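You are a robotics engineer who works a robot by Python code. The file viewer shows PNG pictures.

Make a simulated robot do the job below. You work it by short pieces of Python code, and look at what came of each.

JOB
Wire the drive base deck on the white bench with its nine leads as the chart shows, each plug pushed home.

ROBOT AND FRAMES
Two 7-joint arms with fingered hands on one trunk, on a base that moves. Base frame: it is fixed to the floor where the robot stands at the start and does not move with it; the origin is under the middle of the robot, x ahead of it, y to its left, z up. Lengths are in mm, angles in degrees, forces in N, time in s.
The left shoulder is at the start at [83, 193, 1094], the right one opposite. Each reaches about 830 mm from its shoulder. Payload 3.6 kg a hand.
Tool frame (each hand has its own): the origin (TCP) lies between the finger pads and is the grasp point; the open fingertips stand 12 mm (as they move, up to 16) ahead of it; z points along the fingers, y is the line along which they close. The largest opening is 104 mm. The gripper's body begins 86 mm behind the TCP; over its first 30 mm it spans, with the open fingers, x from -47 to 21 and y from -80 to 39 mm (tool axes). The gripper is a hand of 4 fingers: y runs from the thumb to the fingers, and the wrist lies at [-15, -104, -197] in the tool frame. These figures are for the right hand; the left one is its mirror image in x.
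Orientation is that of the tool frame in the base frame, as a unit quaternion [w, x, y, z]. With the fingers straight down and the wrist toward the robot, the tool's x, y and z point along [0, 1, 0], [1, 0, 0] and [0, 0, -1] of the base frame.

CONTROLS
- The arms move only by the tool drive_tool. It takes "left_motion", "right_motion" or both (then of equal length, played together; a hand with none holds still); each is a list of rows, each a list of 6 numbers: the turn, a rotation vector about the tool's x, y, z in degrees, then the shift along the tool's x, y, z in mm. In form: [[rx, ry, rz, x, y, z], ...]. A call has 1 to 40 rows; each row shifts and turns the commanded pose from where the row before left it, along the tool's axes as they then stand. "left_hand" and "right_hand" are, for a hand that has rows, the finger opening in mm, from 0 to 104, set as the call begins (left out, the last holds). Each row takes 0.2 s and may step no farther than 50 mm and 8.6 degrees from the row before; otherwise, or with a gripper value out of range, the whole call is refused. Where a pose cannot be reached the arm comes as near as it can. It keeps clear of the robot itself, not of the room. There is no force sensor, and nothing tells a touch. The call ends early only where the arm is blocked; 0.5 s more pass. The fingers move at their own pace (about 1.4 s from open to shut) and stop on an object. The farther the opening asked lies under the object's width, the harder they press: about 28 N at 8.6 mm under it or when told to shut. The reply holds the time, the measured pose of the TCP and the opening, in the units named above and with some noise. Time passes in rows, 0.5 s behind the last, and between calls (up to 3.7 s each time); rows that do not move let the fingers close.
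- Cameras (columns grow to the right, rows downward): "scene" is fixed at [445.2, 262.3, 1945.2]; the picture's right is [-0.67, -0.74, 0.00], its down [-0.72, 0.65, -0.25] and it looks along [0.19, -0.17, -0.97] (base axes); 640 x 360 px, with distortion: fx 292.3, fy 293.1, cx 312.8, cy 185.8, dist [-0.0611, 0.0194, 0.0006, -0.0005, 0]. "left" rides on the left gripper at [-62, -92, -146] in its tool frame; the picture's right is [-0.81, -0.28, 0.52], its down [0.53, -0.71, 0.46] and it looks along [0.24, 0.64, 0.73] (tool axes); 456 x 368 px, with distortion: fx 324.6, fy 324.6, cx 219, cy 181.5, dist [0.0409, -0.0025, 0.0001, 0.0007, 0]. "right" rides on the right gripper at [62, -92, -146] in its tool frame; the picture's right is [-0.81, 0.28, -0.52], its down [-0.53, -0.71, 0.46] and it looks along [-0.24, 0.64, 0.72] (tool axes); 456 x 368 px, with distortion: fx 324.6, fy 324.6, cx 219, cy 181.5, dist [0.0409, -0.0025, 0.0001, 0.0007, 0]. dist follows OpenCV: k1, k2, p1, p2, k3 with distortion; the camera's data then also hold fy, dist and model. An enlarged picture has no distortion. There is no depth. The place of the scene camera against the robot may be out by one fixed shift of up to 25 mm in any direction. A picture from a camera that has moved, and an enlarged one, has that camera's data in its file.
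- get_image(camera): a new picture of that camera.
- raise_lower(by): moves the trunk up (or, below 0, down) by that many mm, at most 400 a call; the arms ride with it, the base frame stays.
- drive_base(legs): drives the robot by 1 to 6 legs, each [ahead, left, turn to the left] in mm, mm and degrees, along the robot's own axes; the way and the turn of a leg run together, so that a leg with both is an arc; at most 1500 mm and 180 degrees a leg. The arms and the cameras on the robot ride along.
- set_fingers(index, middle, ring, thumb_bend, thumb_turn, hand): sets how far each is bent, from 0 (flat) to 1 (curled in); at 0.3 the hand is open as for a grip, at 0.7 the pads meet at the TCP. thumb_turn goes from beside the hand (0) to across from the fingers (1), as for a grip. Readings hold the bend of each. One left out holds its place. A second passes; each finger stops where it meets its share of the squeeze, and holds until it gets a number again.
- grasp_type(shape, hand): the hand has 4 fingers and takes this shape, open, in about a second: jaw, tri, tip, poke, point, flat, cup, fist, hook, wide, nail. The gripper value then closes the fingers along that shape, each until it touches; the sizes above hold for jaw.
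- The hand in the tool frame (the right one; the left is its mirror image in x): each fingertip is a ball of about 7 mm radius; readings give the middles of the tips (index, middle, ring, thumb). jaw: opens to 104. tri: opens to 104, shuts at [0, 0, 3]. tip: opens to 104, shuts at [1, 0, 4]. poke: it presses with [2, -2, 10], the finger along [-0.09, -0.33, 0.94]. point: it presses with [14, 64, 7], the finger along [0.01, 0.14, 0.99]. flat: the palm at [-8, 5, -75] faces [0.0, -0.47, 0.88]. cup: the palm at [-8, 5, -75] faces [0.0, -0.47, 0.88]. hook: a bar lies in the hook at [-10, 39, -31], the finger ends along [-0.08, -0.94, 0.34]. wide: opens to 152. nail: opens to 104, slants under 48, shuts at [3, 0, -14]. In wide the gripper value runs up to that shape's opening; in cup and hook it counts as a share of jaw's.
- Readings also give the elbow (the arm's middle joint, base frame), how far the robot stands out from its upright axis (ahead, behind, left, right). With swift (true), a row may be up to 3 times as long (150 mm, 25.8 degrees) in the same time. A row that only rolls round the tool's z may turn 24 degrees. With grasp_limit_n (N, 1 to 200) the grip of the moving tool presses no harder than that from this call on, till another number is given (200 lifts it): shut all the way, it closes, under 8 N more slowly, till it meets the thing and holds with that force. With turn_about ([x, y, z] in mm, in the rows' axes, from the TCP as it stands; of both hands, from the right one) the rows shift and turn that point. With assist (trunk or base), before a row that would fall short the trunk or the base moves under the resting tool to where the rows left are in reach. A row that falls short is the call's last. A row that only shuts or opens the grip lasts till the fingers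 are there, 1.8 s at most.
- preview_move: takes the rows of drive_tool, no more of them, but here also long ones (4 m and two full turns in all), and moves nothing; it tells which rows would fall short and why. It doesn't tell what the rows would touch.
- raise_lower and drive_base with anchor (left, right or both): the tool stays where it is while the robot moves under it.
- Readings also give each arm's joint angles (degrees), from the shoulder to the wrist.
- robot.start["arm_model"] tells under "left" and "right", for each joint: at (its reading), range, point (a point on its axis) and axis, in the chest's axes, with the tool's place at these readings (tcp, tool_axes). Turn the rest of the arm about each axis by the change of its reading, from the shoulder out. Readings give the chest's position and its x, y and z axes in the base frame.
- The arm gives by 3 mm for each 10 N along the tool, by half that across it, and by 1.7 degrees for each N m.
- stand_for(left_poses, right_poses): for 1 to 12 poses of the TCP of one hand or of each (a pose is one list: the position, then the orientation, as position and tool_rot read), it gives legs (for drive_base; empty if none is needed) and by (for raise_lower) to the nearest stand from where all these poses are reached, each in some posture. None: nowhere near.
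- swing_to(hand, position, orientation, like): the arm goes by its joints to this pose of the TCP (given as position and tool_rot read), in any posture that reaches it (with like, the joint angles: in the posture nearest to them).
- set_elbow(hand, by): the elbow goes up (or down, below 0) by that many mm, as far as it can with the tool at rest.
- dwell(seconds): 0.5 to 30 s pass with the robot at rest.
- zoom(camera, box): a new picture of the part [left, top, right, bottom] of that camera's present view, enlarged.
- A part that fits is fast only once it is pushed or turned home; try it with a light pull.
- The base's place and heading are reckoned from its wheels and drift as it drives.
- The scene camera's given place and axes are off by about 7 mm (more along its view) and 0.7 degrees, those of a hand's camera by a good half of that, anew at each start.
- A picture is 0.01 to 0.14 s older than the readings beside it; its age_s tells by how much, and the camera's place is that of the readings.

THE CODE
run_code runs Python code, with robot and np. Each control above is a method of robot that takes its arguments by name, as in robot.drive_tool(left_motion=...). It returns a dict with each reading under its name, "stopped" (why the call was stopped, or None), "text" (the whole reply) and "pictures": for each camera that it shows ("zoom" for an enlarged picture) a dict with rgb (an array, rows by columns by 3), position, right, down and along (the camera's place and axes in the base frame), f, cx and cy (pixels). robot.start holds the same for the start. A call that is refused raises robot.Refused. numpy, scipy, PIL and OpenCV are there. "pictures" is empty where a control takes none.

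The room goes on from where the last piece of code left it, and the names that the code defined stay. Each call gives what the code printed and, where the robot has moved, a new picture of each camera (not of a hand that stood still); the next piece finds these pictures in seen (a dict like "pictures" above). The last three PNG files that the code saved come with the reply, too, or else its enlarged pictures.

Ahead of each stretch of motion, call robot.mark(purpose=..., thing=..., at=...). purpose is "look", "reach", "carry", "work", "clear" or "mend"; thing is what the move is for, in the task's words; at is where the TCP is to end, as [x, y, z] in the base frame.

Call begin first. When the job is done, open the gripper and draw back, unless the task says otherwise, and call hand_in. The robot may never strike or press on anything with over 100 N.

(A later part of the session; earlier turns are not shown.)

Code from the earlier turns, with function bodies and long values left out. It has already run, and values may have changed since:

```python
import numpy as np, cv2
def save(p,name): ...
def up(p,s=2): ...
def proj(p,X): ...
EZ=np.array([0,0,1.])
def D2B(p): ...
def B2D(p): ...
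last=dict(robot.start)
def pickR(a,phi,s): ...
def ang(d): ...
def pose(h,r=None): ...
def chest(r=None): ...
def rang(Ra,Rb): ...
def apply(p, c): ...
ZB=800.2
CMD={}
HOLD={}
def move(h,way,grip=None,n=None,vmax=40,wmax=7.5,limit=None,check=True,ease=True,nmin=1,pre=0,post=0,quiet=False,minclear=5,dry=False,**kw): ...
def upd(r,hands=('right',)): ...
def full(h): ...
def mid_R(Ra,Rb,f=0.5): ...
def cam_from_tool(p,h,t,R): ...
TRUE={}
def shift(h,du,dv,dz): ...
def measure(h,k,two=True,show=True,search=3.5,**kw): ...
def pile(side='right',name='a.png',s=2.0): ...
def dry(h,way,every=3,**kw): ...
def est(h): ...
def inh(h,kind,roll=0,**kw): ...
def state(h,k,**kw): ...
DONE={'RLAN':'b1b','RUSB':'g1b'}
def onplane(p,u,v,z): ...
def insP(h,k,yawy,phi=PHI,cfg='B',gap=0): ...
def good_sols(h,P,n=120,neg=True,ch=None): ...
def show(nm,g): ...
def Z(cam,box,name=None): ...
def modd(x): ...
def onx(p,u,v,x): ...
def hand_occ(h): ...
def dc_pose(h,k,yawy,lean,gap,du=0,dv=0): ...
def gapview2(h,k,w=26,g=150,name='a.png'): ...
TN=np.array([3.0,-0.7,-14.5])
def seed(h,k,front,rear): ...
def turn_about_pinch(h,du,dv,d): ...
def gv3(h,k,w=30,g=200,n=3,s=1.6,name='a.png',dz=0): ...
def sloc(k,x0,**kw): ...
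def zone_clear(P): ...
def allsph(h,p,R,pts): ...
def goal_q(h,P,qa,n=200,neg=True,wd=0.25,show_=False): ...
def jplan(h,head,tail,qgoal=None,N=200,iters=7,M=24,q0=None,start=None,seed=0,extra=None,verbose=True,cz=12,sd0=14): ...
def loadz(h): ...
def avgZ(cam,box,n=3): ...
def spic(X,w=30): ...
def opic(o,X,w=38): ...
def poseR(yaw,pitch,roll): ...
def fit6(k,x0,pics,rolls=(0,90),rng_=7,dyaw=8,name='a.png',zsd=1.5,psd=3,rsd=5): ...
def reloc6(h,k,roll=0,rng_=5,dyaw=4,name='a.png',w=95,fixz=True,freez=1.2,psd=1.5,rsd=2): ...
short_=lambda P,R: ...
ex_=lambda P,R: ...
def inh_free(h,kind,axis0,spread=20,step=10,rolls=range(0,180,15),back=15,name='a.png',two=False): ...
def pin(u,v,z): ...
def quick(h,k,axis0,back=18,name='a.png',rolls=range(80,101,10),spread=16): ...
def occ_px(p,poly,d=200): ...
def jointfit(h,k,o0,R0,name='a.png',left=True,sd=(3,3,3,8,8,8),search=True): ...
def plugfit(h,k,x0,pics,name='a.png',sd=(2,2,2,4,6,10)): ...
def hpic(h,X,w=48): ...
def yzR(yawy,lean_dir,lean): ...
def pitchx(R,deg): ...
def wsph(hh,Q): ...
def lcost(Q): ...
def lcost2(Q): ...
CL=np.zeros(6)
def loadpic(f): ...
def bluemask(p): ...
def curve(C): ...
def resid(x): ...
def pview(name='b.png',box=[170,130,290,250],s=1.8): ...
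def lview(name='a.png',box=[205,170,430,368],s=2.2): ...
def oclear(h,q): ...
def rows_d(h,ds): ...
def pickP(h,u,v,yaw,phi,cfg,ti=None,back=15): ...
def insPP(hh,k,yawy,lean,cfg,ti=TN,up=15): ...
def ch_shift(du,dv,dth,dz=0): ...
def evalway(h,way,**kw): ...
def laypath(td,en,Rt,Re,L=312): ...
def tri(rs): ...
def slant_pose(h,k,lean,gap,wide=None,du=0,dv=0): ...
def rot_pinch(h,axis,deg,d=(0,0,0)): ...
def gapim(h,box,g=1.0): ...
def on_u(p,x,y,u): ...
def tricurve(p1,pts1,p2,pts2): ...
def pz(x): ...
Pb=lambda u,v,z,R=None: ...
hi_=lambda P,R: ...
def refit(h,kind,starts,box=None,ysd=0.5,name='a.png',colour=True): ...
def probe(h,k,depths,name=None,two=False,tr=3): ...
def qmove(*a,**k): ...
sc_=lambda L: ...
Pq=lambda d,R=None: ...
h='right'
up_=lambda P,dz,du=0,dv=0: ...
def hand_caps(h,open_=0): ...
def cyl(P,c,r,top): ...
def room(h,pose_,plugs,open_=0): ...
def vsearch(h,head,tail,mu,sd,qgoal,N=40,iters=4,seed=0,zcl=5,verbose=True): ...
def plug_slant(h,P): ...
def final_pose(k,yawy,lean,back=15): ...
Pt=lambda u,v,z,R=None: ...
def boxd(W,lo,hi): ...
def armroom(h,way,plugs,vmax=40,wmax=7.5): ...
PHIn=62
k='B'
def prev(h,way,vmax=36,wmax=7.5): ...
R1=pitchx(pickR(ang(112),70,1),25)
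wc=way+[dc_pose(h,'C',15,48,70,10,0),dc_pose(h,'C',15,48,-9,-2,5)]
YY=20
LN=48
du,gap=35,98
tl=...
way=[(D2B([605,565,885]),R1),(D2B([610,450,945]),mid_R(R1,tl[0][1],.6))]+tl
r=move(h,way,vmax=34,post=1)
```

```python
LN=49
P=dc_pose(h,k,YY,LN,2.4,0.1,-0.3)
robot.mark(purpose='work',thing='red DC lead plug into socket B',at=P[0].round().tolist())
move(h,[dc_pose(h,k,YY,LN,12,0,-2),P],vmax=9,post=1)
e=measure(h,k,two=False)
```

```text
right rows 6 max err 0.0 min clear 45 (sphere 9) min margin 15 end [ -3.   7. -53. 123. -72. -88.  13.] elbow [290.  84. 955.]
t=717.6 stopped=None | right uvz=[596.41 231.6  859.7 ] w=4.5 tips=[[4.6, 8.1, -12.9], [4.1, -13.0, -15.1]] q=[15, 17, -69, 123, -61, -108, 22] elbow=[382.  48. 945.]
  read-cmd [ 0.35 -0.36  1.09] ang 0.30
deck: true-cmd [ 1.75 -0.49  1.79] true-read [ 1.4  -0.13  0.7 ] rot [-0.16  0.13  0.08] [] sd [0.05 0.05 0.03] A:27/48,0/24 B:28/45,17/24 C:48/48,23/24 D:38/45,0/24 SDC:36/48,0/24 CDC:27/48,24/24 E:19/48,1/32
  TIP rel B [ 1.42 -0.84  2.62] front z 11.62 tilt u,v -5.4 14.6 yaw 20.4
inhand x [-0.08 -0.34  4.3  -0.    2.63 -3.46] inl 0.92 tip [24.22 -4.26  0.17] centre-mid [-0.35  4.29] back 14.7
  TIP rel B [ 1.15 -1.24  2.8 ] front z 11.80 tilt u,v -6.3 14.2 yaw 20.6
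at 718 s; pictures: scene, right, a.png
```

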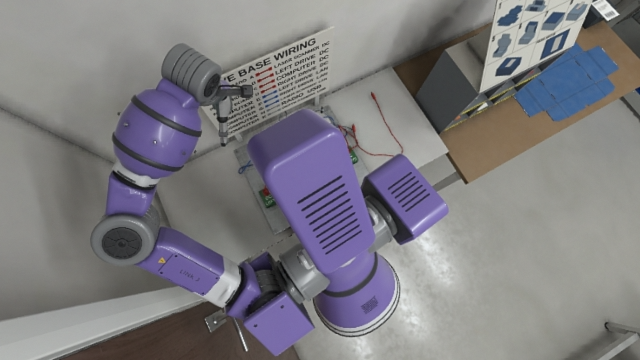

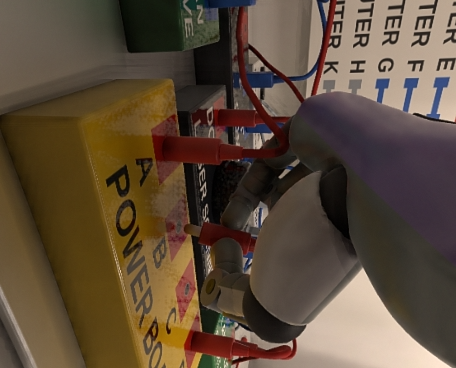

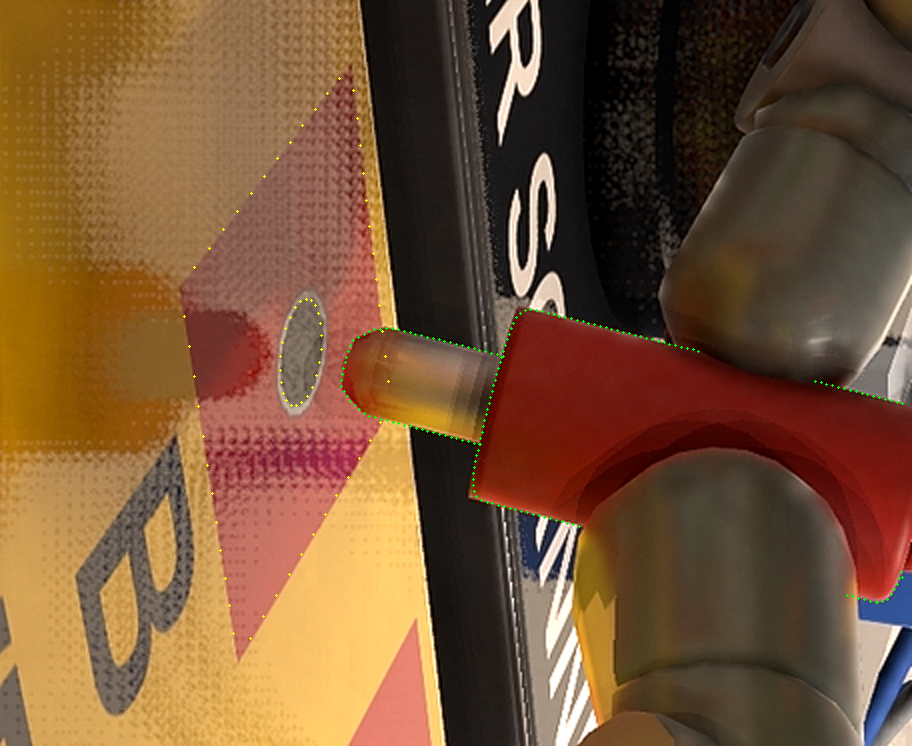

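```python
move(h,[shift(h,-0.5,0.9,-1.6),shift(h,-0.9,1.7,-5.2)],vmax=2.0,ease=False,minclear=-5)
H0={a:(b.copy() if hasattr(b,'copy') else b) for a,b in HOLD[h].items()}
e=measure(h,k,two=False)
```

```text
right rows 3 max err 0.0 min clear 40 (sphere 9) min margin 14 end [  3.  11. -58. 122. -69. -94.  16.] elbow [317.  70. 949.]
t=718.5 stopped=None | right uvz=[596.98 234.63 854.8 ] w=4.2 tips=[[4.6, 8.1, -12.9], [4.1, -13.0, -15.1]] q=[15, 16, -69, 122, -61, -107, 22] elbow=[382.  47. 946.]
  read-cmd [1.81 0.97 1.39] ang 0.30
deck: true-cmd [1.86 0.1  2.97] true-read [ 0.05 -0.87  1.58] rot [-0.13  0.13  0.07] [] sd [0.04 0.05 0.02] A:29/48,0/24 B:25/45,12/16 C:34/37,21/21 D:35/42,1/24 LLAN:21/24,4/16 SDC:37/48,0/24 CDC:36/48,24/24 E:34/48,6/32
  TIP rel B [ 0.36  1.07 -1.22] front z 7.77 tilt u,v -6.3 14.2 yaw 20.5
inhand x [ 0.12 -0.52  4.42 -0.    3.23 -3.73] inl 0.88 tip [24.44 -4.55  0.13] centre-mid [-0.53  4.41] back 14.9
  TIP rel B [ 0.03  1.14 -1.38] front z 7.59 tilt u,v -6.8 14.7 yaw 20.6
at 718 s; pictures: scene, right, a.png
```

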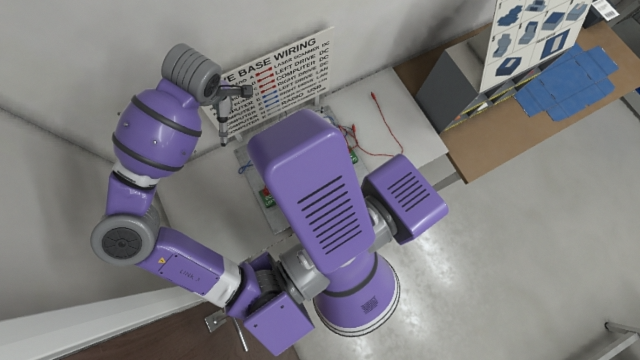

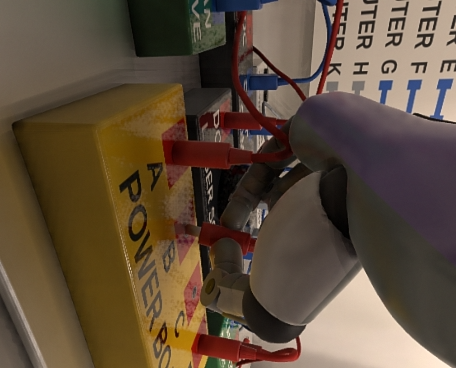

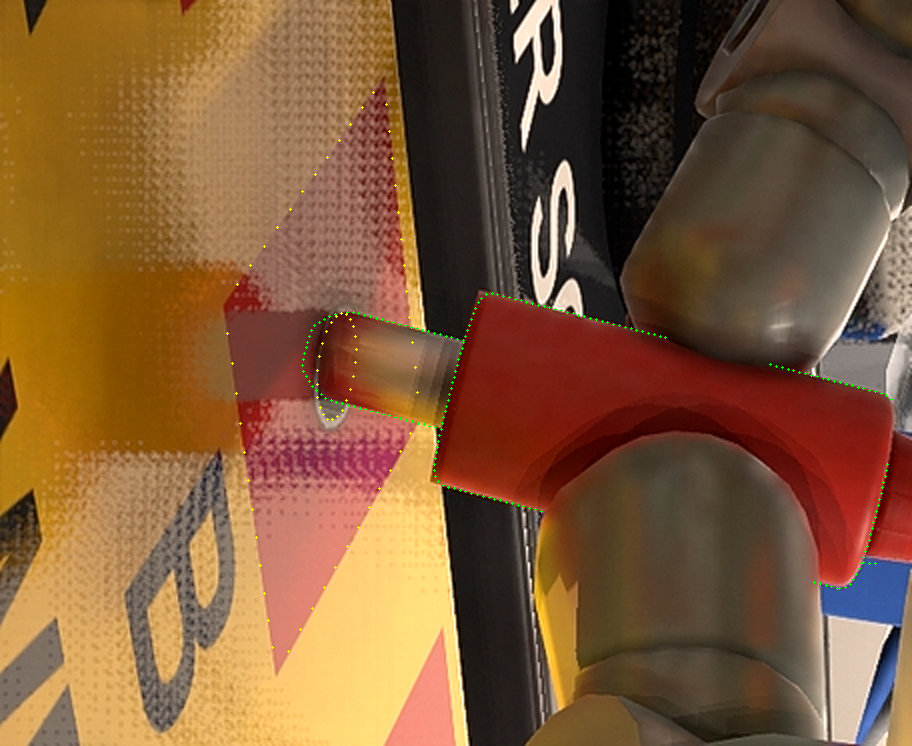

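```python
move(h,[shift(h,-1.1,0.3,-1.6),shift(h,-2.2,2.7,-3.2),shift(h,-3.0,5.0,-4.6)],vmax=2.0,ease=False,minclear=-5)
x=state(h,k,depths=(2,9),c0=(0,0,0),tr=9,yr=0,two=False)
t,R=TRUE[h]; print(B2D(t-CMD[h][0])); save(up(avgZ(h,[140,110,330,260],1),2),'b.png')
```

```text
right rows 4 max err 0.0 min clear 35 (sphere 9) min margin 15 end [  1.   9. -57. 120. -71. -92.  17.] elbow [308.  77. 951.]
t=719.6 stopped=None | right uvz=[592.83 238.73 852.  ] w=3.7 tips=[[4.6, 8.1, -12.9], [1.7, -12.8, -14.5]] q=[15, 16, -70, 121, -62, -107, 23] elbow=[379.  53. 950.]
  read-cmd [0.67 0.07 3.19] ang 0.37
deck: true-cmd [2.31 0.04 4.15] true-read [ 1.64 -0.03  0.96] rot [-0.05  0.17  0.14] [] sd [0.05 0.05 0.02] A:36/48,0/24 B:24/42,6/12 C:32/32 D:32/39,2/24 LLAN:23/29,8/32 SDC:42/48,0/24 CDC:40/48,24/24 E:36/48,7/32
  TIP rel B [-2.48  6.1  -4.8 ] front z 4.17 tilt u,v -6.7 14.7 yaw 20.6
in B: off 0.2 -0.1 depth 4.22 (of 9.3) tilt -3.0 2.0 yaw -0.0 inl 0.93 tips in plug axes [-14.33   8.32  -7.75 -15.89 -11.33  -0.06]
[2.31 0.04 4.15]
at 720 s; pictures: scene, right, a.png, b.png
```

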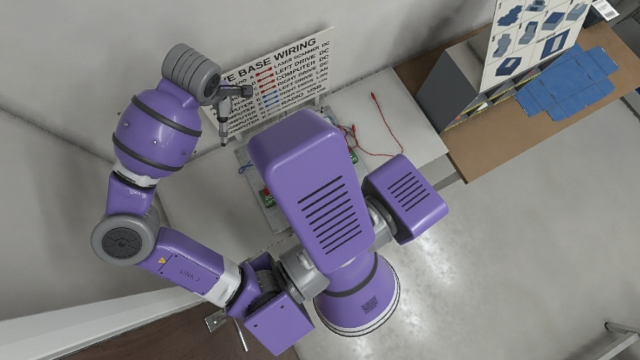

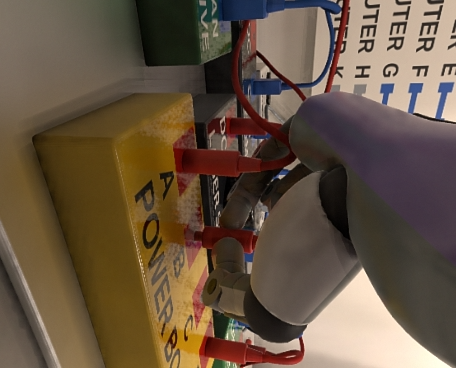

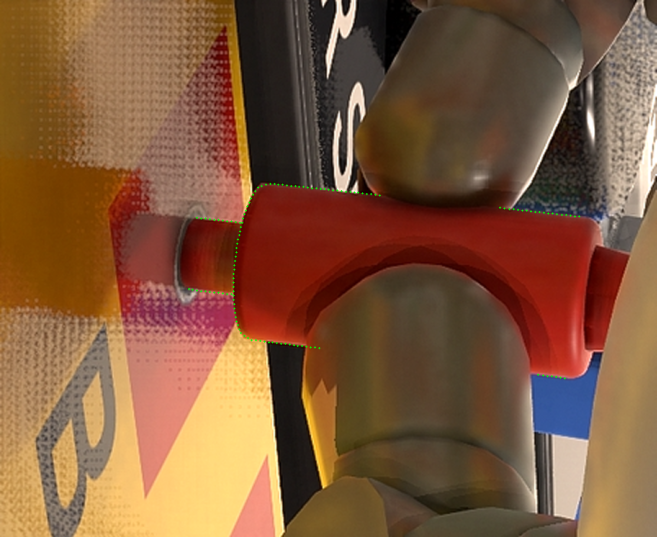

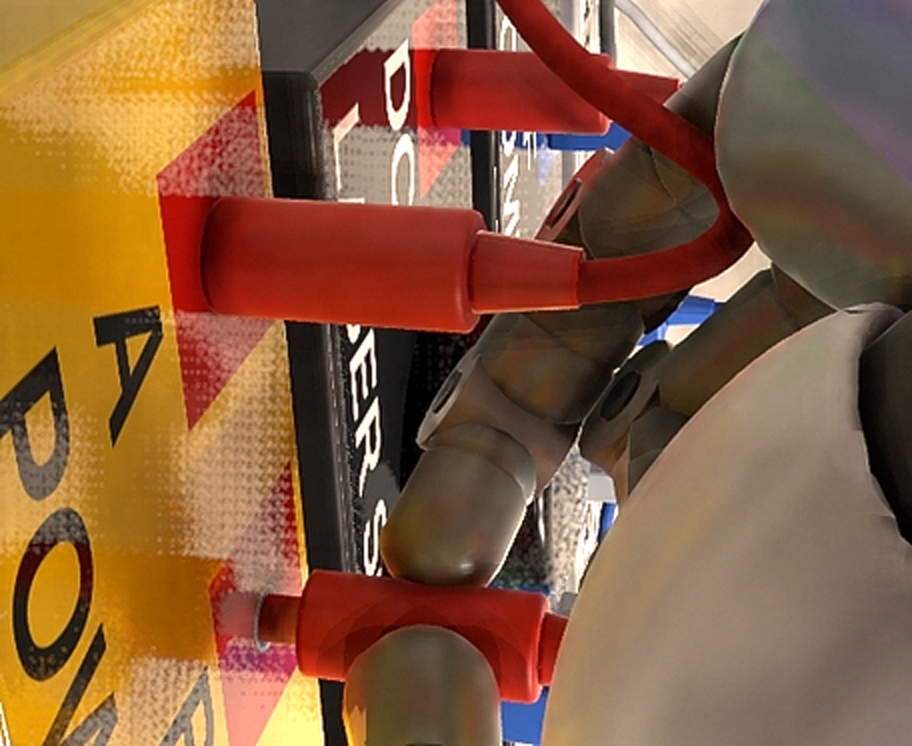

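```python
move(h,[shift(h,-1.2,0.6,-2.0),shift(h,-2.8,0.1,-10.0)],vmax=1.8,ease=False,minclear=-5,limit=200,pre=1)
x=probe(h,k,(7.5,9.9),tr=3,name='a.png'); g0=gapim(h,[176,210,220,254]); save(up({'rgb':g0},2),'b.png')
```

```text
right rows 6 max err 0.0 min clear 25 (sphere 9) min margin 15 end [ -2.   8. -55. 119. -72. -89.  18.] elbow [295.  82. 954.]
t=721.4 stopped=None | right uvz=[592.03 239.87 845.7 ] w=2.5 tips=[[4.8, 9.5, -12.5], [1.0, -11.5, -15.6]] q=[14, 16, -70, 119, -62, -107, 25] elbow=[379.  52. 943.]
  read-cmd [2.66 1.11 6.89] ang 0.77
   cmd z 838.8 true-cmd [4.05 0.64 7.89] depth 9.18 tilt -2.6 1.1 yaw -0.0 tips a [-12.8 -15.9]
at 721 s; pictures: scene, right, a.png, b.png
```

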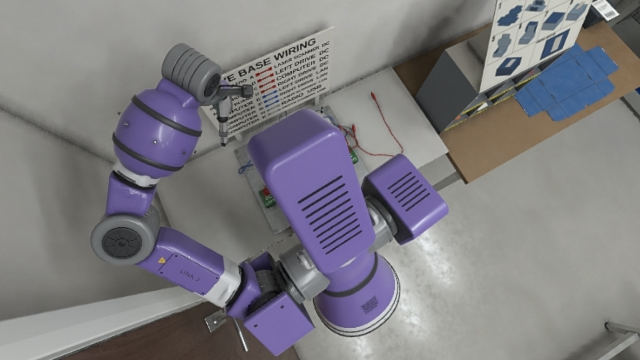

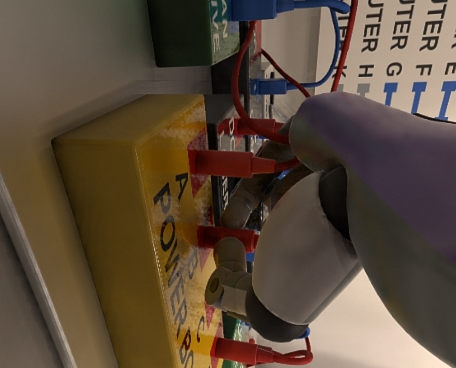

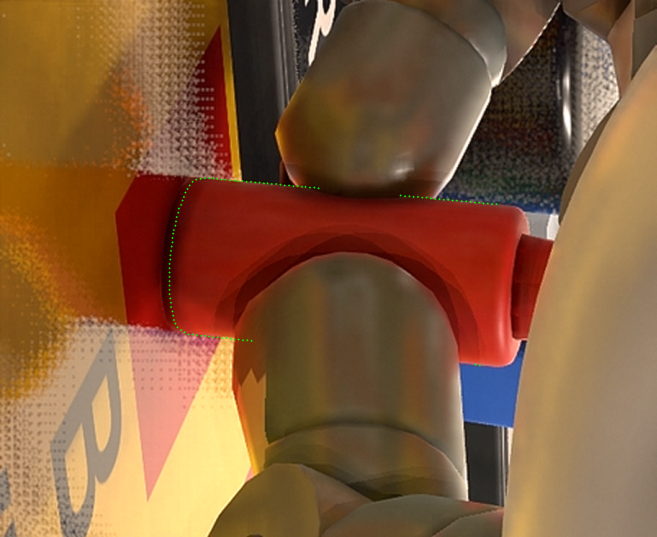

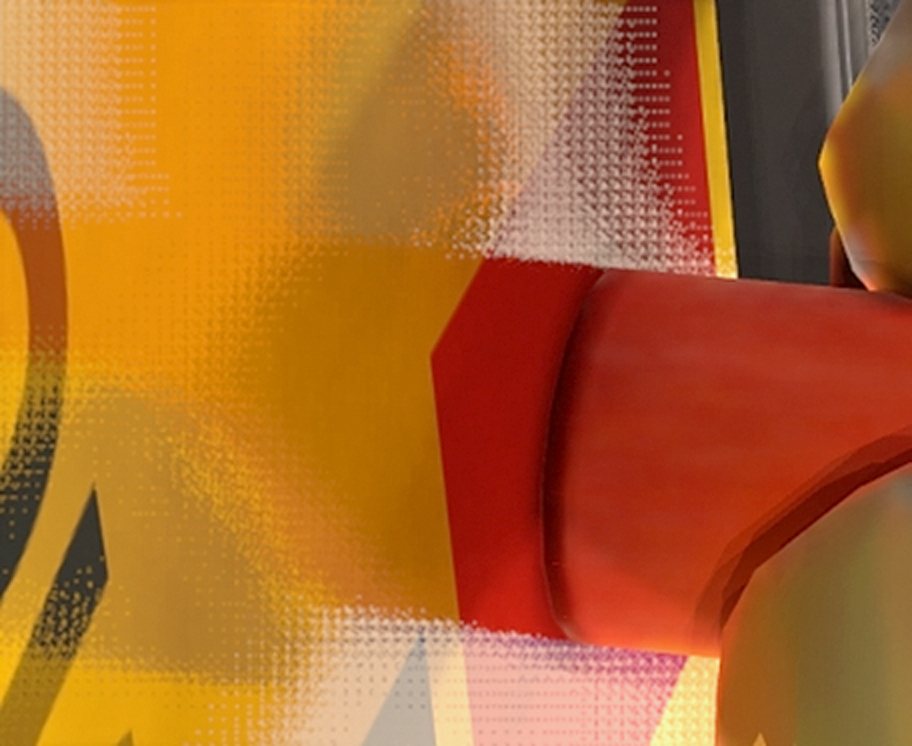

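```python
move(h,[shift(h,-0.2,0,-1.3)],vmax=1.5,ease=False,minclear=-5); g1=gapim(h,[176,210,220,254])
move(h,[shift(h,2.2,0.8,9.3)],vmax=3.2,ease=False,minclear=-5); x=probe(h,k,(7.6,9.9),tr=0); g2=gapim(h,[176,210,220,254])
save(np.hstack([g0,g1,g2]),'a.png')
```

```text
right rows 1 max err 0.0 min clear 24 (sphere 9) min margin 15 end [   8.   14.  -65.  118.  -66. -100.   22.] elbow [347.  59. 946.]
t=721.9 stopped=None | right uvz=[592.22 239.1  844.6 ] w=2.5 tips=[[4.8, 9.5, -12.5], [1.0, -11.5, -15.6]] q=[14, 16, -70, 119, -62, -106, 25] elbow=[379.  52. 943.]
  read-cmd [3.06 0.33 7.09] ang 0.75
right rows 3 max err 0.0 min clear 27 (sphere 9) min margin 15 end [  3.  10. -59. 120. -69. -95.  18.] elbow [319.  72. 949.]
t=722.8 stopped=None | right uvz=[590.92 238.55 846.2 ] w=1.7 tips=[[4.8, 9.5, -12.5], [1.4, -12.3, -14.8]] q=[14, 16, -70, 120, -62, -107, 24] elbow=[380.  50. 946.]
  read-cmd [-0.45 -1.01 -0.61] ang 0.15
   cmd z 846.8 true-cmd [ 2.06 -1.01  0.76] depth 9.07 tilt -3.2 3.5 yaw -0.0 tips a [-13.3 -15.8]
at 723 s; pictures: scene, a.png
```

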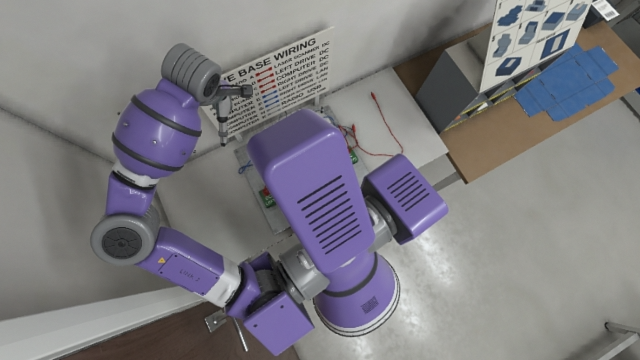

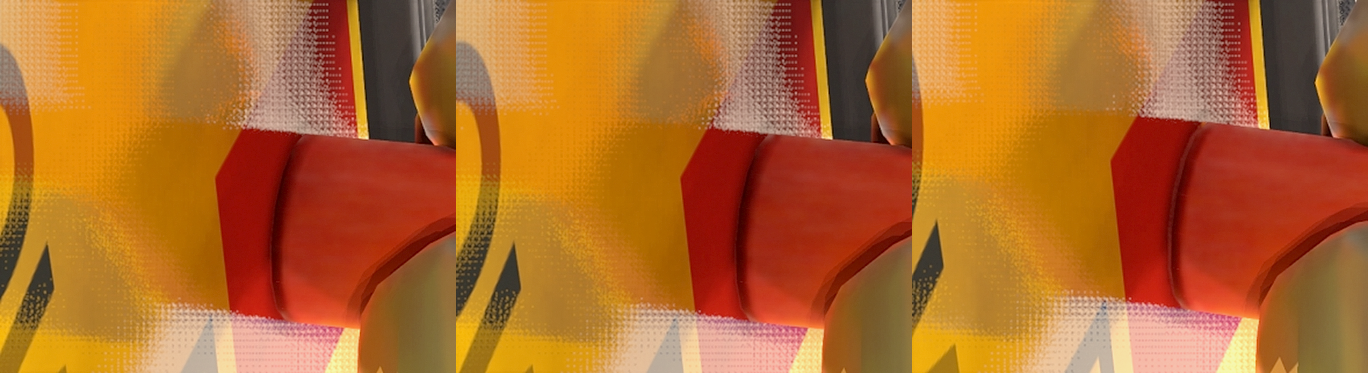

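```python
move(h,[shift(h,-1.5,0.3,-7.2)],vmax=3.7,ease=False,minclear=-5)
robot.mark(purpose='clear',thing='red DC lead plug in socket B',at=shift(h,0,5,60)[0].round().tolist())
move(h,[shift(h,1.2,0.2,3.8)],vmax=4,grip=21,limit=10,post=3,minclear=-5)
DONE['B']='r4a'
save(up({'rgb':gapim(h,[150,130,300,290])},2),'a.png')
sp=spic(D2B([720,-10,815]),34); save(up(sp,2),'b.png')
pl=apply(full('left'),CL); print(proj(pl,D2B([720,-10,815]))); save(up(avgZ('left',[356,0,456,90],2),2),'c.png')
```

```text
right rows 2 max err 0.0 min clear 26 (sphere 9) min margin 15 end [  5.  12. -61. 119. -68. -97.  20.] elbow [330.  66. 947.]
t=723.6 stopped=None | right uvz=[591.32 239.79 844.7 ] w=1.7 tips=[[4.8, 9.5, -12.5], [1.1, -11.2, -15.3]] q=[14, 16, -70, 119, -62, -106, 24] elbow=[380.  55. 943.]
  read-cmd [ 1.46 -0.07  5.09] ang 0.62
right rows 1 max err 0.0 min clear 30 (sphere 9) min margin 15 end [   8.   13.  -64.  119.  -66. -100.   21.] elbow [347.  62. 945.]
t=724.9 stopped=None | right uvz=[590.75 242.02 844.9 ] w=25.5 tips=[[2.8, 20.6, -14.2], [3.4, -17.3, -15.5]] q=[14, 15, -70, 119, -62, -107, 24] elbow=[379.  52. 947.]
  read-cmd [-0.31  1.96  1.49] ang 0.28
[501.21  23.83]
at 725 s; pictures: scene, right, a.png, b.png, c.png
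```

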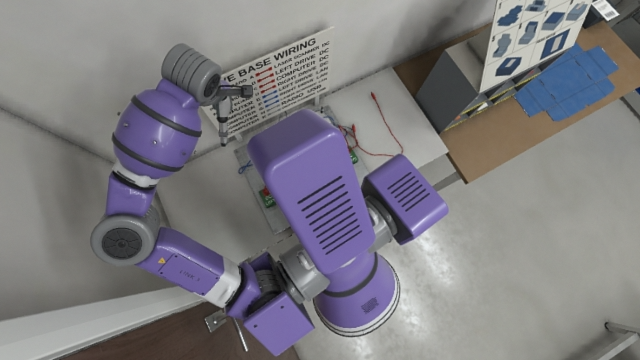

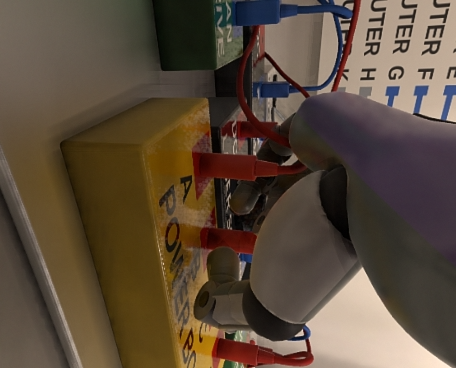

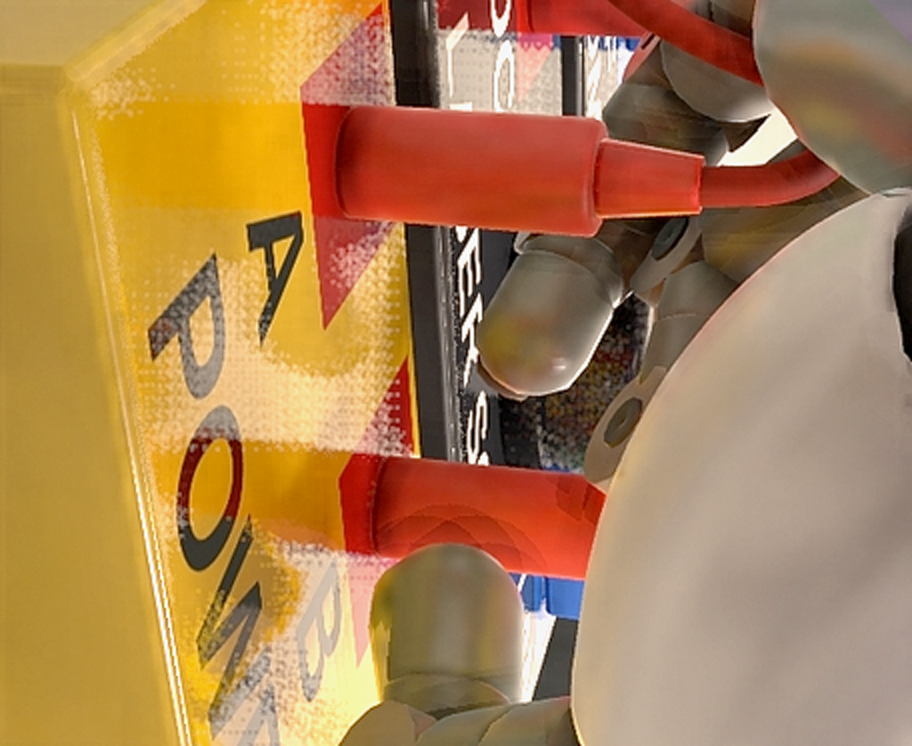

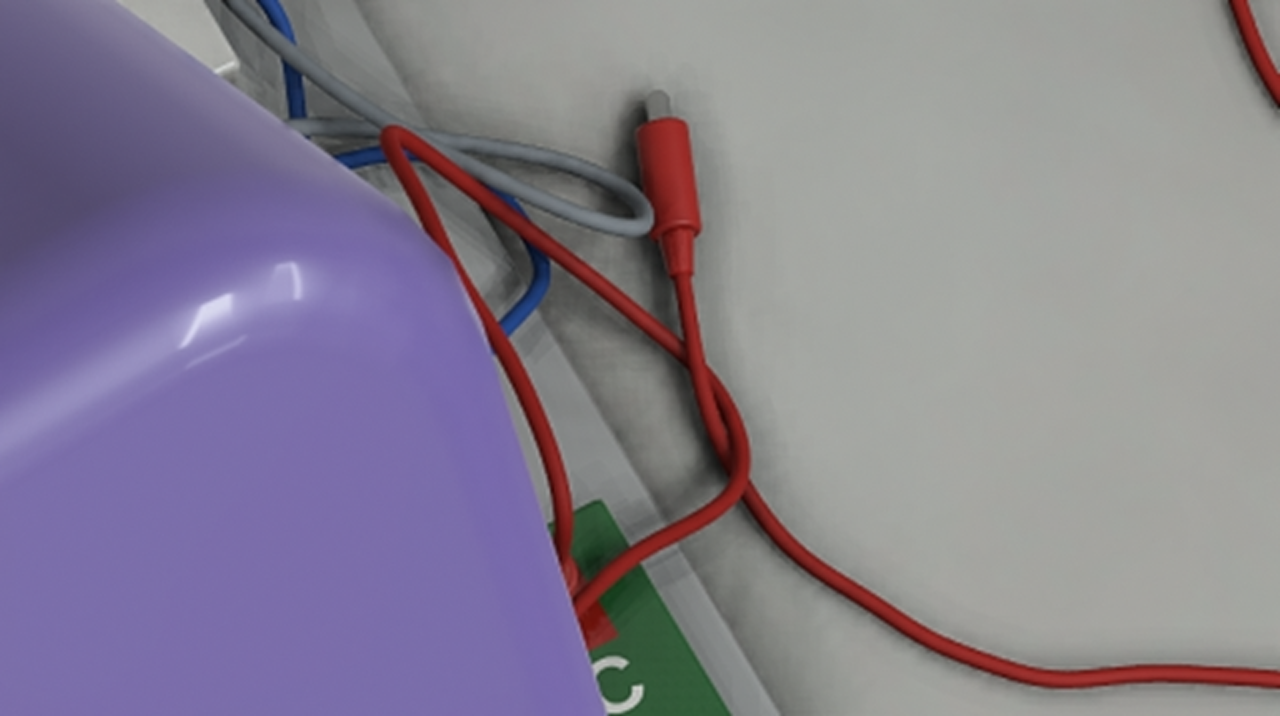

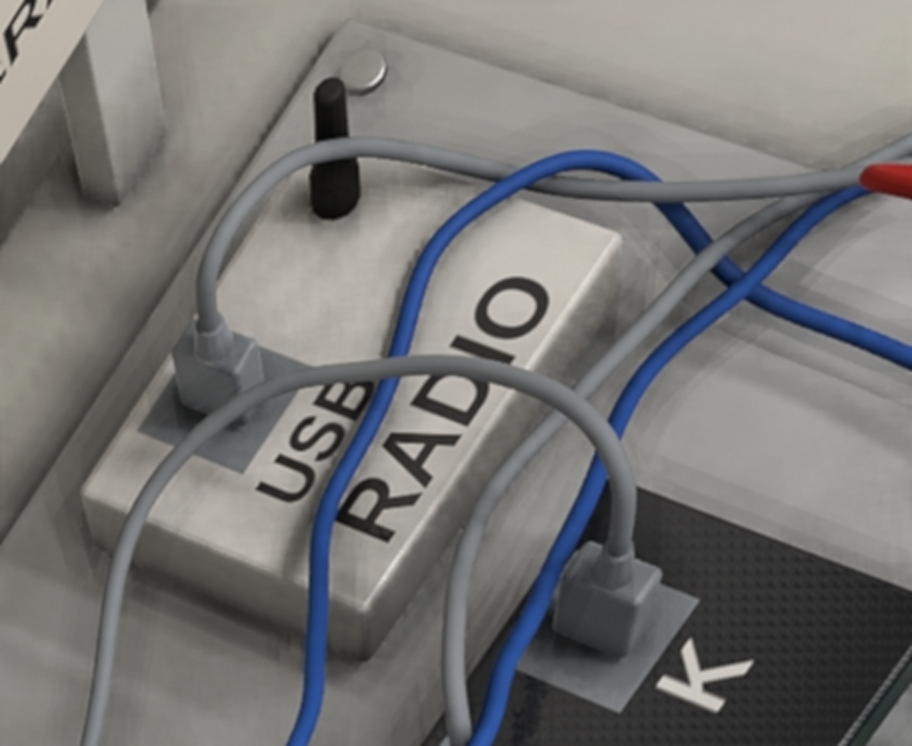

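```python
for u,v,y in [(612,-62,35),(630,-70,55),(620,-110,70),(615,-140,90),(640,-120,100)]:
    g=good_sols(h,pickP(h,u,v,y,62,'B',ti=TN)); print(u,v,y,g and (g[0].round(),round(g[1]),round(g[2])))
for u,v,y in [(830,-140,-30),(810,-125,-50),(790,-100,-55)]:
    g=good_sols(h,pickP(h,u,v,y,64,'B',ti=TN)); print(u,v,y,g and (g[0].round(),round(g[1]),round(g[2])))
T=pile('right','a.png',2.2)
sp=spic(D2B([640,-60,803]),40); save(up(sp,2),'b.png')
```

```text
612 -62 35 (array([-30.,  10.,  28., 123.,  12., -37.,  63.]), 21, 18)
630 -70 55 (array([-25.,  17.,  34., 114.,  49., -38.,  21.]), 30, 18)
620 -110 70 (array([-13.,  15.,  49., 101.,  70., -60., -16.]), 38, 18)
615 -140 90 (array([-13.,  32.,  44.,  84.,  89., -67., -38.]), 48, 18)
640 -120 100 (array([-17.,  48.,  27.,  80., 108., -56., -44.]), 49, 18)
830 -140 -30 (array([ 36.,   6.,  22.,  78., -43., -83., 113.]), 29, 20)
810 -125 -50 (array([ 47.,  -4.,  34.,  70., -62., -88., 125.]), 19, 20)
790 -100 -55 (array([ 43.,  -4.,  29.,  73., -59., -96., 131.]), 19, 20)
at 725 s; pictures: a.png, b.png
```

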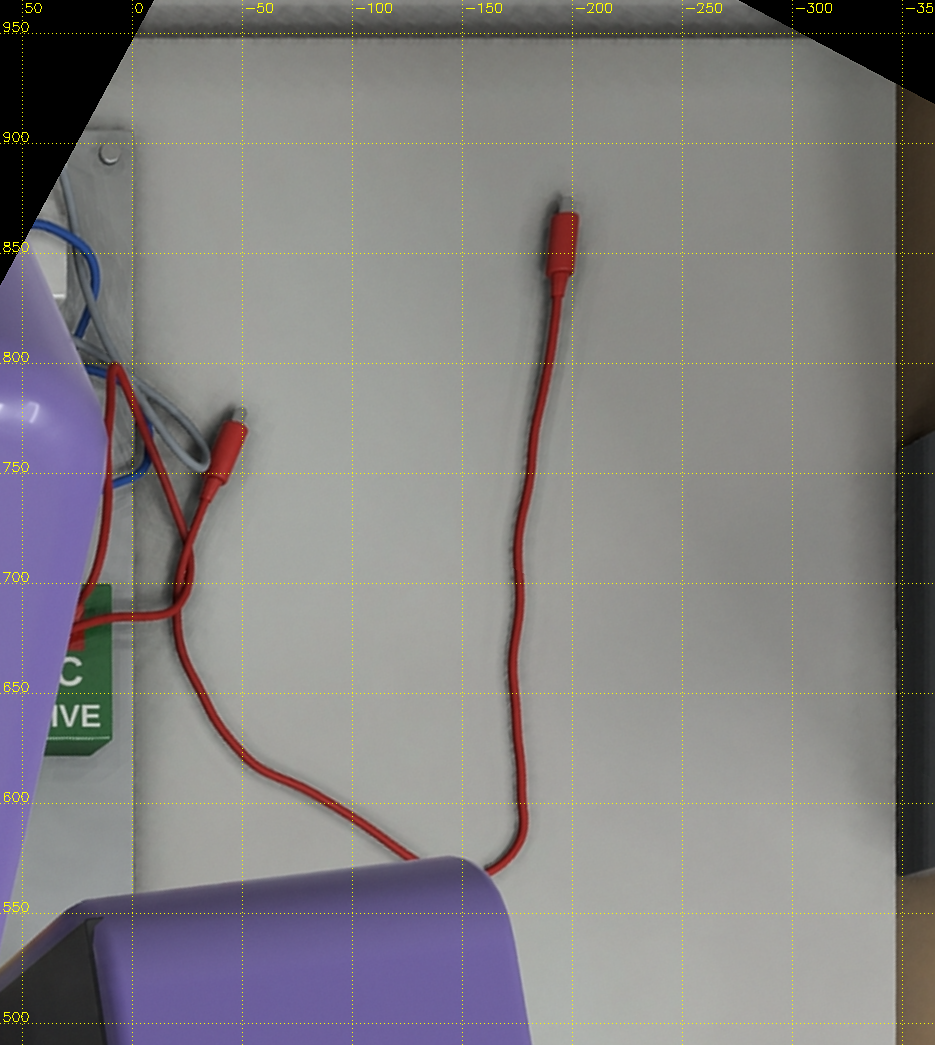

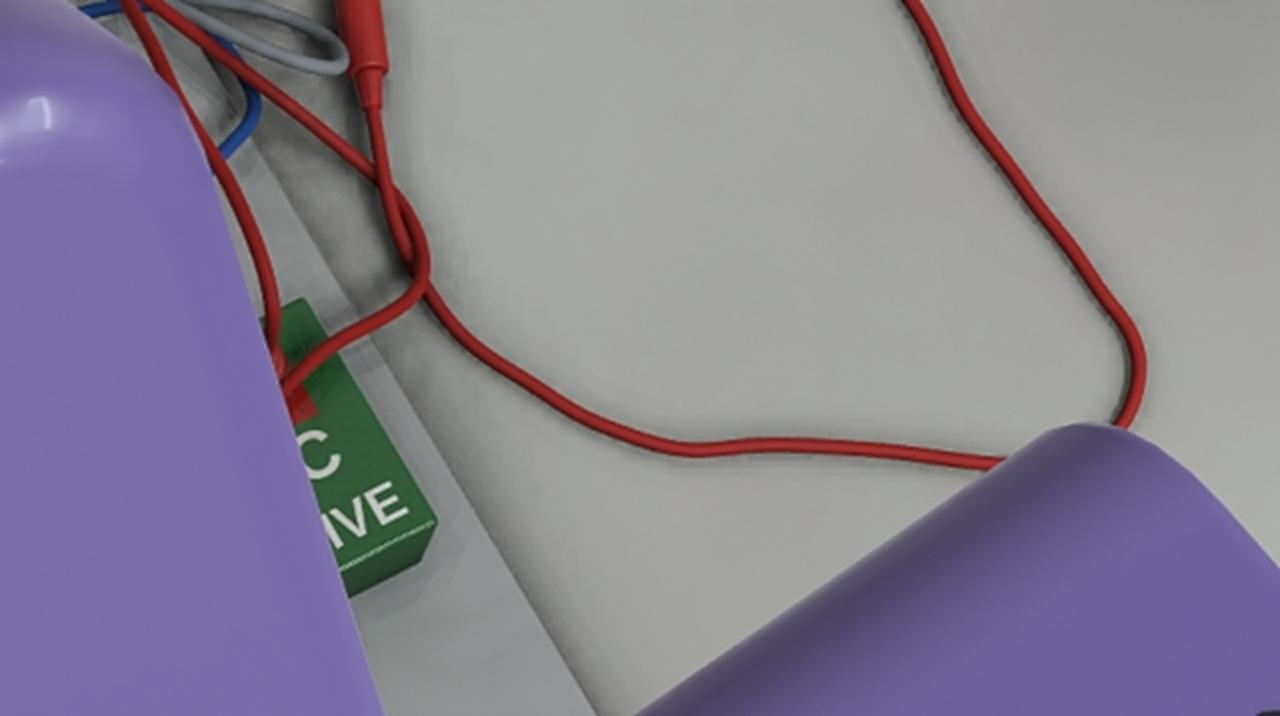

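```python
for px in [(690,452),(770,446),(850,449),(930,457)]: print(onplane(sp,px[0]/2,px[1]/2,802.3))
a_=onplane(sp,790/2,446/2,802.3); Xq=np.array([a_[0],a_[1],ZB+5]); Rq=pickR(ang(66),84,1)
head=[shift(h,-1,6,14),shift(h,5,16,52),shift(h,26,14,108)]
for w in head: print(room(h,w,['A','B','SDC']))
tail=[Pq([5,25,135]),Pq([0,0,85])]
g=good_sols(h,Pq([0,0,0])); print(g[0].round(),g[1])
way=head+[(D2B([630,120,1000]),mid_R(CMD[h][1],Rq,.45))]+tail
print(evalway(h,way+[Pq([0,0,0]),Pq([-69,-47,10]),Pq([-70,-147,10])]),armroom(h,way[2:],['A','B','D','SLAN','RLAN','RDC'])); print(prev(h,way)); dry(h,way,every=3)
```

```text
[614.43 -58.46 802.3 ]
[606.1  -77.79 802.3 ]
[595.63 -95.84 802.3 ]
[ 583.98 -113.16  802.3 ]
{'dome': (46, 1), 'face': (20, 3), 'A': (15, 8), 'A~': (9, 9), 'B': (5, 3), 'B~': (9, 3), 'SDC': (47, 1), 'SDC~': (50, 1)}
{'dome': (62, 0), 'face': (58, 3), 'A': (30, 3), 'A~': (19, 3), 'B': (25, 3), 'B~': (10, 3), 'SDC': (54, 1), 'SDC~': (45, 1)}
{'dome': (98, 0), 'face': (114, 3), 'A': (80, 3), 'A~': (55, 3), 'B': (77, 3), 'B~': (50, 3), 'SDC': (87, 0), 'SDC~': (63, 1)}
[-16.   3.  42. 125.  30. -61.   1.] 18.86582809793913
{'n': 22, 'err': np.float64(160.8), 'clear': 46, 'marg': 1, 'q6': 54, 'oc': 223, 'cam': 0, 'dq': 20, 'end': array([-26.,  17.,  58., 105.,  62., -54., -17.])} {'A': (13, -35), 'B': (-15, -19), 'D': (23, -7), 'SLAN': (34, 13), 'RLAN': (19, 0), 'RDC': (29, 8)}
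right hand would fall short: row 6, 7, 8, 9, 10, 11, 12, 13, 14, 15, 16 (row 6: joint 4 at its end (1 is at the shoulder); short by 13.0 mm and 2.0 degrees; another posture of the arm reaches the last pose; with assist the robot looks for a place from which the rows are in reach)
right rows 15 max err 160.6 min clear 50 (sphere 9) min margin 1 end [-10.   4.  51. 138.  34. -81.   1.] elbow [257.  54. 973.]
[590. 248. 863.] [   8.   11.  -64.  121.  -68. -101.   17.] 0.0 50 [340.  75. 944.]
[618. 248. 961.] [  4.  -4. -55. 135. -75. -97.  -7.] 0.0 134 [315. 148. 949.]
[628. 148. 998.] [  1.  -6. -32. 143. -57. -98. -13.] 86.4 100 [306. 151. 952.]
[624.  39. 987.] [  -0.   -6.   19.  143.   -7. -105.   -9.] 160.6 54 [306. 126. 950.]
[606. -58. 941.] [ -3.   4.  53. 143.  32. -95.   5.] 28.2 155 [290.  54. 960.]
right hand would fall short: row 6, 7, 8, 9, 10, 11, 12, 13, 14, 15 (row 6: joint 4 at its end (1 is at the shoulder); short by 27.0 mm and 5.0 degrees; another posture of the arm reaches the last pose; with assist the robot looks for a place from which the rows are in reach)
at 725 s; pictures: scene
```

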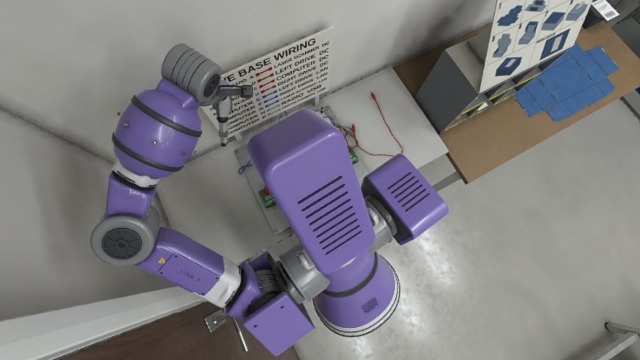

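```python
Rq=pickR(ang(64),72,1)
for du,dv,dth,dz in [(0,0,0,0),(0,0,0,55),(-70,0,0,0),(-70,0,0,55),(-90,-40,0,30),(-110,-60,0,0)]:
    ch=ch_shift(du,dv,dth,dz); out=[]
    for nm,P in [('pinch',Pq([0,0,0])),('pinchup',Pq([0,0,90])),('drag',Pq([-69,-47,10])),('r1a',pickP(h,625,-75,45,62,'B',ti=TN)),('over',(D2B([640,110,975]),yzR(0,130,38))),('Cup',up_(final_pose('C',15,48),100)),('C',final_pose('C',15,48)),('CDC',final_pose('CDC',35,48)),('r1b',pickP(h,815,-130,-45,64,'B',ti=TN))]:
        g=good_sols(h,P,n=60,ch=ch); out.append('%s %s'%(nm,g and round(g[1])))
    print(du,dv,dth,dz,out)
```

```text
0 0 0 0 ['pinch 24', 'pinchup 11', 'drag 27', 'r1a 26', 'over None', 'Cup 3', 'C 19', 'CDC 29', 'r1b 19']
0 0 0 55 ['pinch 35', 'pinchup 18', 'drag 29', 'r1a 30', 'over None', 'Cup 12', 'C 29', 'CDC 30', 'r1b 28']
-70 0 0 0 ['pinch 30', 'pinchup 17', 'drag 30', 'r1a 32', 'over None', 'Cup 4', 'C 24', 'CDC 31', 'r1b 26']
-70 0 0 55 ['pinch 40', 'pinchup 24', 'drag 37', 'r1a 43', 'over 4', 'Cup 17', 'C 23', 'CDC 32', 'r1b None']
-90 -40 0 30 ['pinch 32', 'pinchup 17', 'drag 30', 'r1a 35', 'over 5', 'Cup 18', 'C 23', 'CDC 25', 'r1b None']
-110 -60 0 0 ['pinch 27', 'pinchup 14', 'drag 24', 'r1a 30', 'over 5', 'Cup 16', 'C 22', 'CDC 21', 'r1b None']
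at 725 s; pictures: none, as the robot has not moved
```

```python
move(h,[shift(h,-1,6,14),shift(h,6,16,42)],vmax=14,minclear=-5)
pL=pose('left')[0].copy(); c0=chest()
r=robot.raise_lower(by=55); upd(r,hands=('right','left'))
for hh in('left','right'): CMD[hh]=(CMD[hh][0]+55*EZ,CMD[hh][1]); print(hh,B2D(pose(hh)[0]-CMD[hh][0]),rang(pose(hh)[1],CMD[hh][1]))
print(B2D(chest()[0]-c0[0]),last['trunk travel left (down, up)'],r['stopped'])
save(full('left'),'a.png')
```

```text
right rows 5 max err 0.0 min clear 36 (sphere 9) min margin 14 end [  0.   3. -57. 123. -74. -92.   8.] elbow [299. 110. 951.]
t=726.4 stopped=None | right uvz=[596.54 256.92 886.9 ] w=22.2 tips=[[3.0, 18.1, -13.3], [3.4, -17.3, -15.5]] q=[16, 11, -69, 123, -64, -110, 15] elbow=[381.  80. 940.]
  read-cmd [-0.52  0.86  1.49] ang 0.10
t=727.6 stopped=None | right uvz=[597.37 256.93 940.5 ] w=22.2 tips=[[3.0, 18.1, -13.3], [3.4, -17.3, -15.5]] q=[16, 13, -72, 120, -52, -115, 20] elbow=[ 411.   70. 1006.] | left uvz=[ 731.1   397.55 1376.5 ] w=103.7 tips=[[-6.5, 57.9, 3.6], [0.2, -59.3, 1.9]] q=[119, 18, -65, 78, 90, -115, 30] elbow=[ 571.  593. 1431.]
left [ 1.73  0.38 -2.81] 0.18792910759132553
right [0.3  0.86 0.09] 0.10307164524490897
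[-39.97  -5.16  54.9 ] [-533.0, 3.0] None
at 728 s; pictures: scene, right, left, a.png
```

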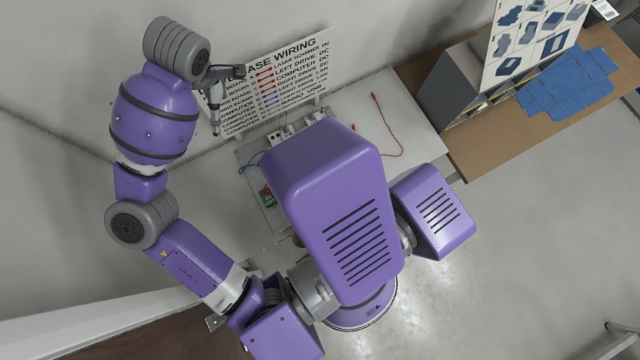

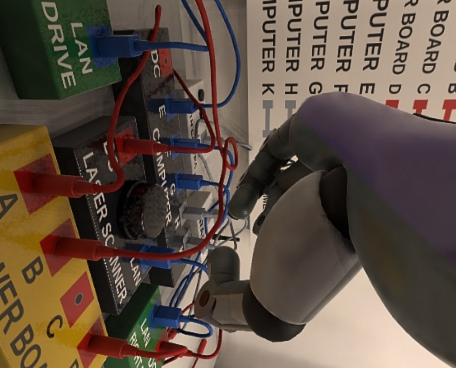

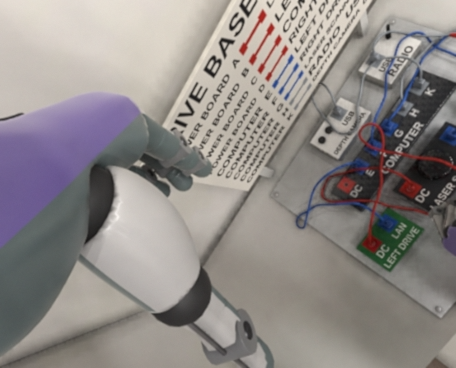

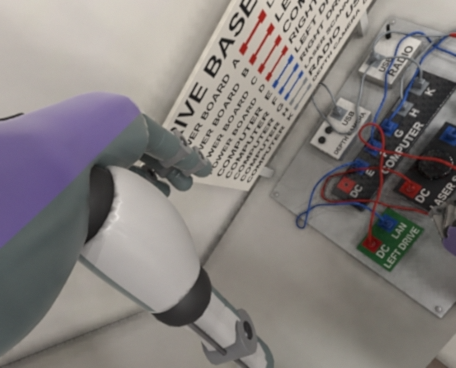

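```python
out=[]
for nm,P in [('pinch',Pq([0,0,0])),('pinchup',Pq([0,0,90])),('drag',Pq([-69,-47,10])),('r1a',pickP(h,625,-75,45,62,'B',ti=TN)),('Cup',up_(final_pose('C',15,48),100)),('C',final_pose('C',15,48)),('CDC',final_pose('CDC',35,48)),('r1b',pickP(h,815,-130,-45,64,'B',ti=TN)),('r1b0',pickP(h,868,-196,-3,64,'B',ti=TN))]:
    g=good_sols(h,P,n=80); print(nm,g and (round(g[1]),g[0].round()))
tail=[Pq([8,10,125]),Pq([0,0,85])]
way=jplan(h,[shift(h,14,-2,28)],tail,extra=short_,iters=8)
print(evalway(h,way+[Pq([0,0,0]),Pq([-69,-47,10]),Pq([-70,-147,10])])); dry(h,way,every=2)
```

```text
pinch (37, array([-29.,  17.,  30., 107.,  42., -42.,  10.]))
pinchup (21, array([-30.,  16.,  39., 123.,  43., -58.,  16.]))
drag (27, array([-39.,  16.,  39., 106.,  61., -39.,  -6.]))
r1a (38, array([-28.,  15.,  26., 104.,  29., -31.,  39.]))
Cup (15, array([-12.,   4., -44., 129., -66., -90.,   3.]))
C (25, array([-16.,   2., -37., 110., -68., -75.,  19.]))
CDC (32, array([ 44.,   9., -82.,  79., -20., -82.,  36.]))
r1b (30, array([ 42.,   7.,  23.,  40., -53., -79., 141.]))
r1b0 (45, array([ 31.,  26.,   3.,  47., -20., -51., 109.]))
cost 35.2 pen(marg,sing,clear,cords,other,body,cam) [2.1 0.  0.  0.4 0.  0.  0. ] from [  2.   3. -56. 123. -65. -99.   3.] to [-15.   4.  49. 129.  39. -78.   4.]
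{'n': 23, 'err': np.float64(0.0), 'clear': 39, 'marg': 13, 'q6': 45, 'oc': 226, 'cam': 0, 'dq': 12, 'end': array([-31.,  24.,  49.,  86.,  76., -48., -25.])}
right rows 16 max err 0.0 min clear 123 (sphere 9) min margin 13 end [-24.  10.  43. 122.  42. -63.   7.] elbow [ 214.   18. 1042.]
[604. 256. 961.] [  1.   4. -57. 123. -65. -99.   5.] 0.0 139 [327. 108. 999.]
[659. 212. 970.] [  2.   3. -41. 126. -56. -94.   3.] 0.0 136 [338. 111. 998.]
[706. 149. 976.] [  4.   6. -25. 129. -41. -90.   4.] 0.0 147 [359.  90. 999.]
[736.  77. 984.] [  5.  11.  -9. 131. -23. -87.   4.] 0.0 158 [ 371.   53. 1003.]
[739.  -1. 986.] [  2.  18.  10. 130.  -0. -82.   5.] 0.0 155 [ 359.    6. 1015.]
[703. -46. 968.] [ -7.  19.  27. 129.  20. -77.   7.] 0.0 185 [ 315.  -13. 1023.]
[650. -65. 946.] [-16.  15.  38. 129.  34. -73.  10.] 0.0 177 [ 262.   -3. 1031.]
[602. -79. 912.] [-24.  10.  44. 126.  42. -67.  10.] 0.0 144 [ 216.   17. 1041.]
every row is in reach
at 728 s; pictures: scene
```

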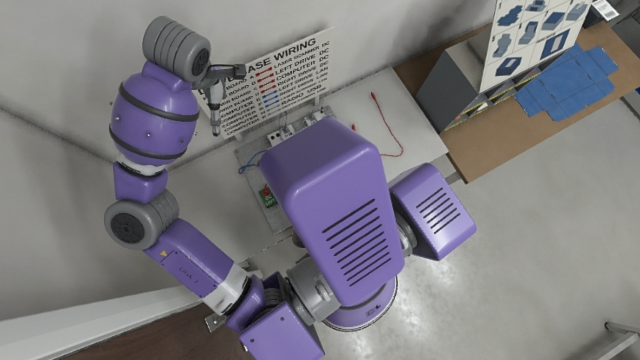

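```python
robot.mark(purpose='reach',thing='last red DC lead (cord)',at=Pq([0,0,0])[0].round().tolist())
move(h,way,vmax=40)
r=robot.grasp_type(shape='tip',hand='right'); upd(r,hands=(h,))
move(h,[Pq([0,0,20])],vmax=11,grip=11,limit=12,post=1)
p=avgZ(h,[150,190,290,310],2); t,R=est(h); c=cam_from_tool(p,h,t,R); im=up(c,2).copy()
for d in np.arange(-30,31,5):
    u=proj(c,D2B([Xq[0],Xq[1],802.3])+d*ang(62)); cv2.circle(im,(int(u[0]*2),int(u[1]*2)),3 if d else 6,(0,255,0),-1)
save(im,'a.png')
```

```text
right rows 16 max err 0.0 min clear 123 (sphere 9) min margin 13 end [-24.  10.  43. 122.  42. -63.   7.] elbow [ 214.   18. 1042.]
t=731.2 stopped=None | right uvz=[601.29 -82.07 891.8 ] w=22.2 tips=[[3.0, 18.1, -13.3], [3.4, -17.3, -15.5]] q=[-30, 17, 39, 122, 42, -57, 16] elbow=[ 199.  -18. 1066.]
  read-cmd [0.29 2.09 0.54] ang 0.24
t=732.1 stopped=None | right uvz=[601.36 -81.95 892.3 ] w=92.9 tips=[[0.7, 56.2, 2.9], [1.4, -58.3, 2.1]] q=[-30, 17, 39, 122, 42, -57, 16] elbow=[ 199.  -18. 1066.]
right rows 8 max err 0.0 min clear 58 (sphere 9) min margin 23 end [-29.  15.  33. 110.  42. -46.  10.] elbow [ 205.   -9. 1057.]
t=734.4 stopped=None | right uvz=[600.01 -83.12 828.8 ] w=8.5 tips=[[0.8, 12.3, 4.6], [0.1, -12.8, 3.1]] q=[-28, 15, 34, 111, 42, -47, 10] elbow=[ 204.   -7. 1056.]
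  read-cmd [-0.99  1.04  2.54] ang 0.31
at 734 s; pictures: scene, right, a.png
```

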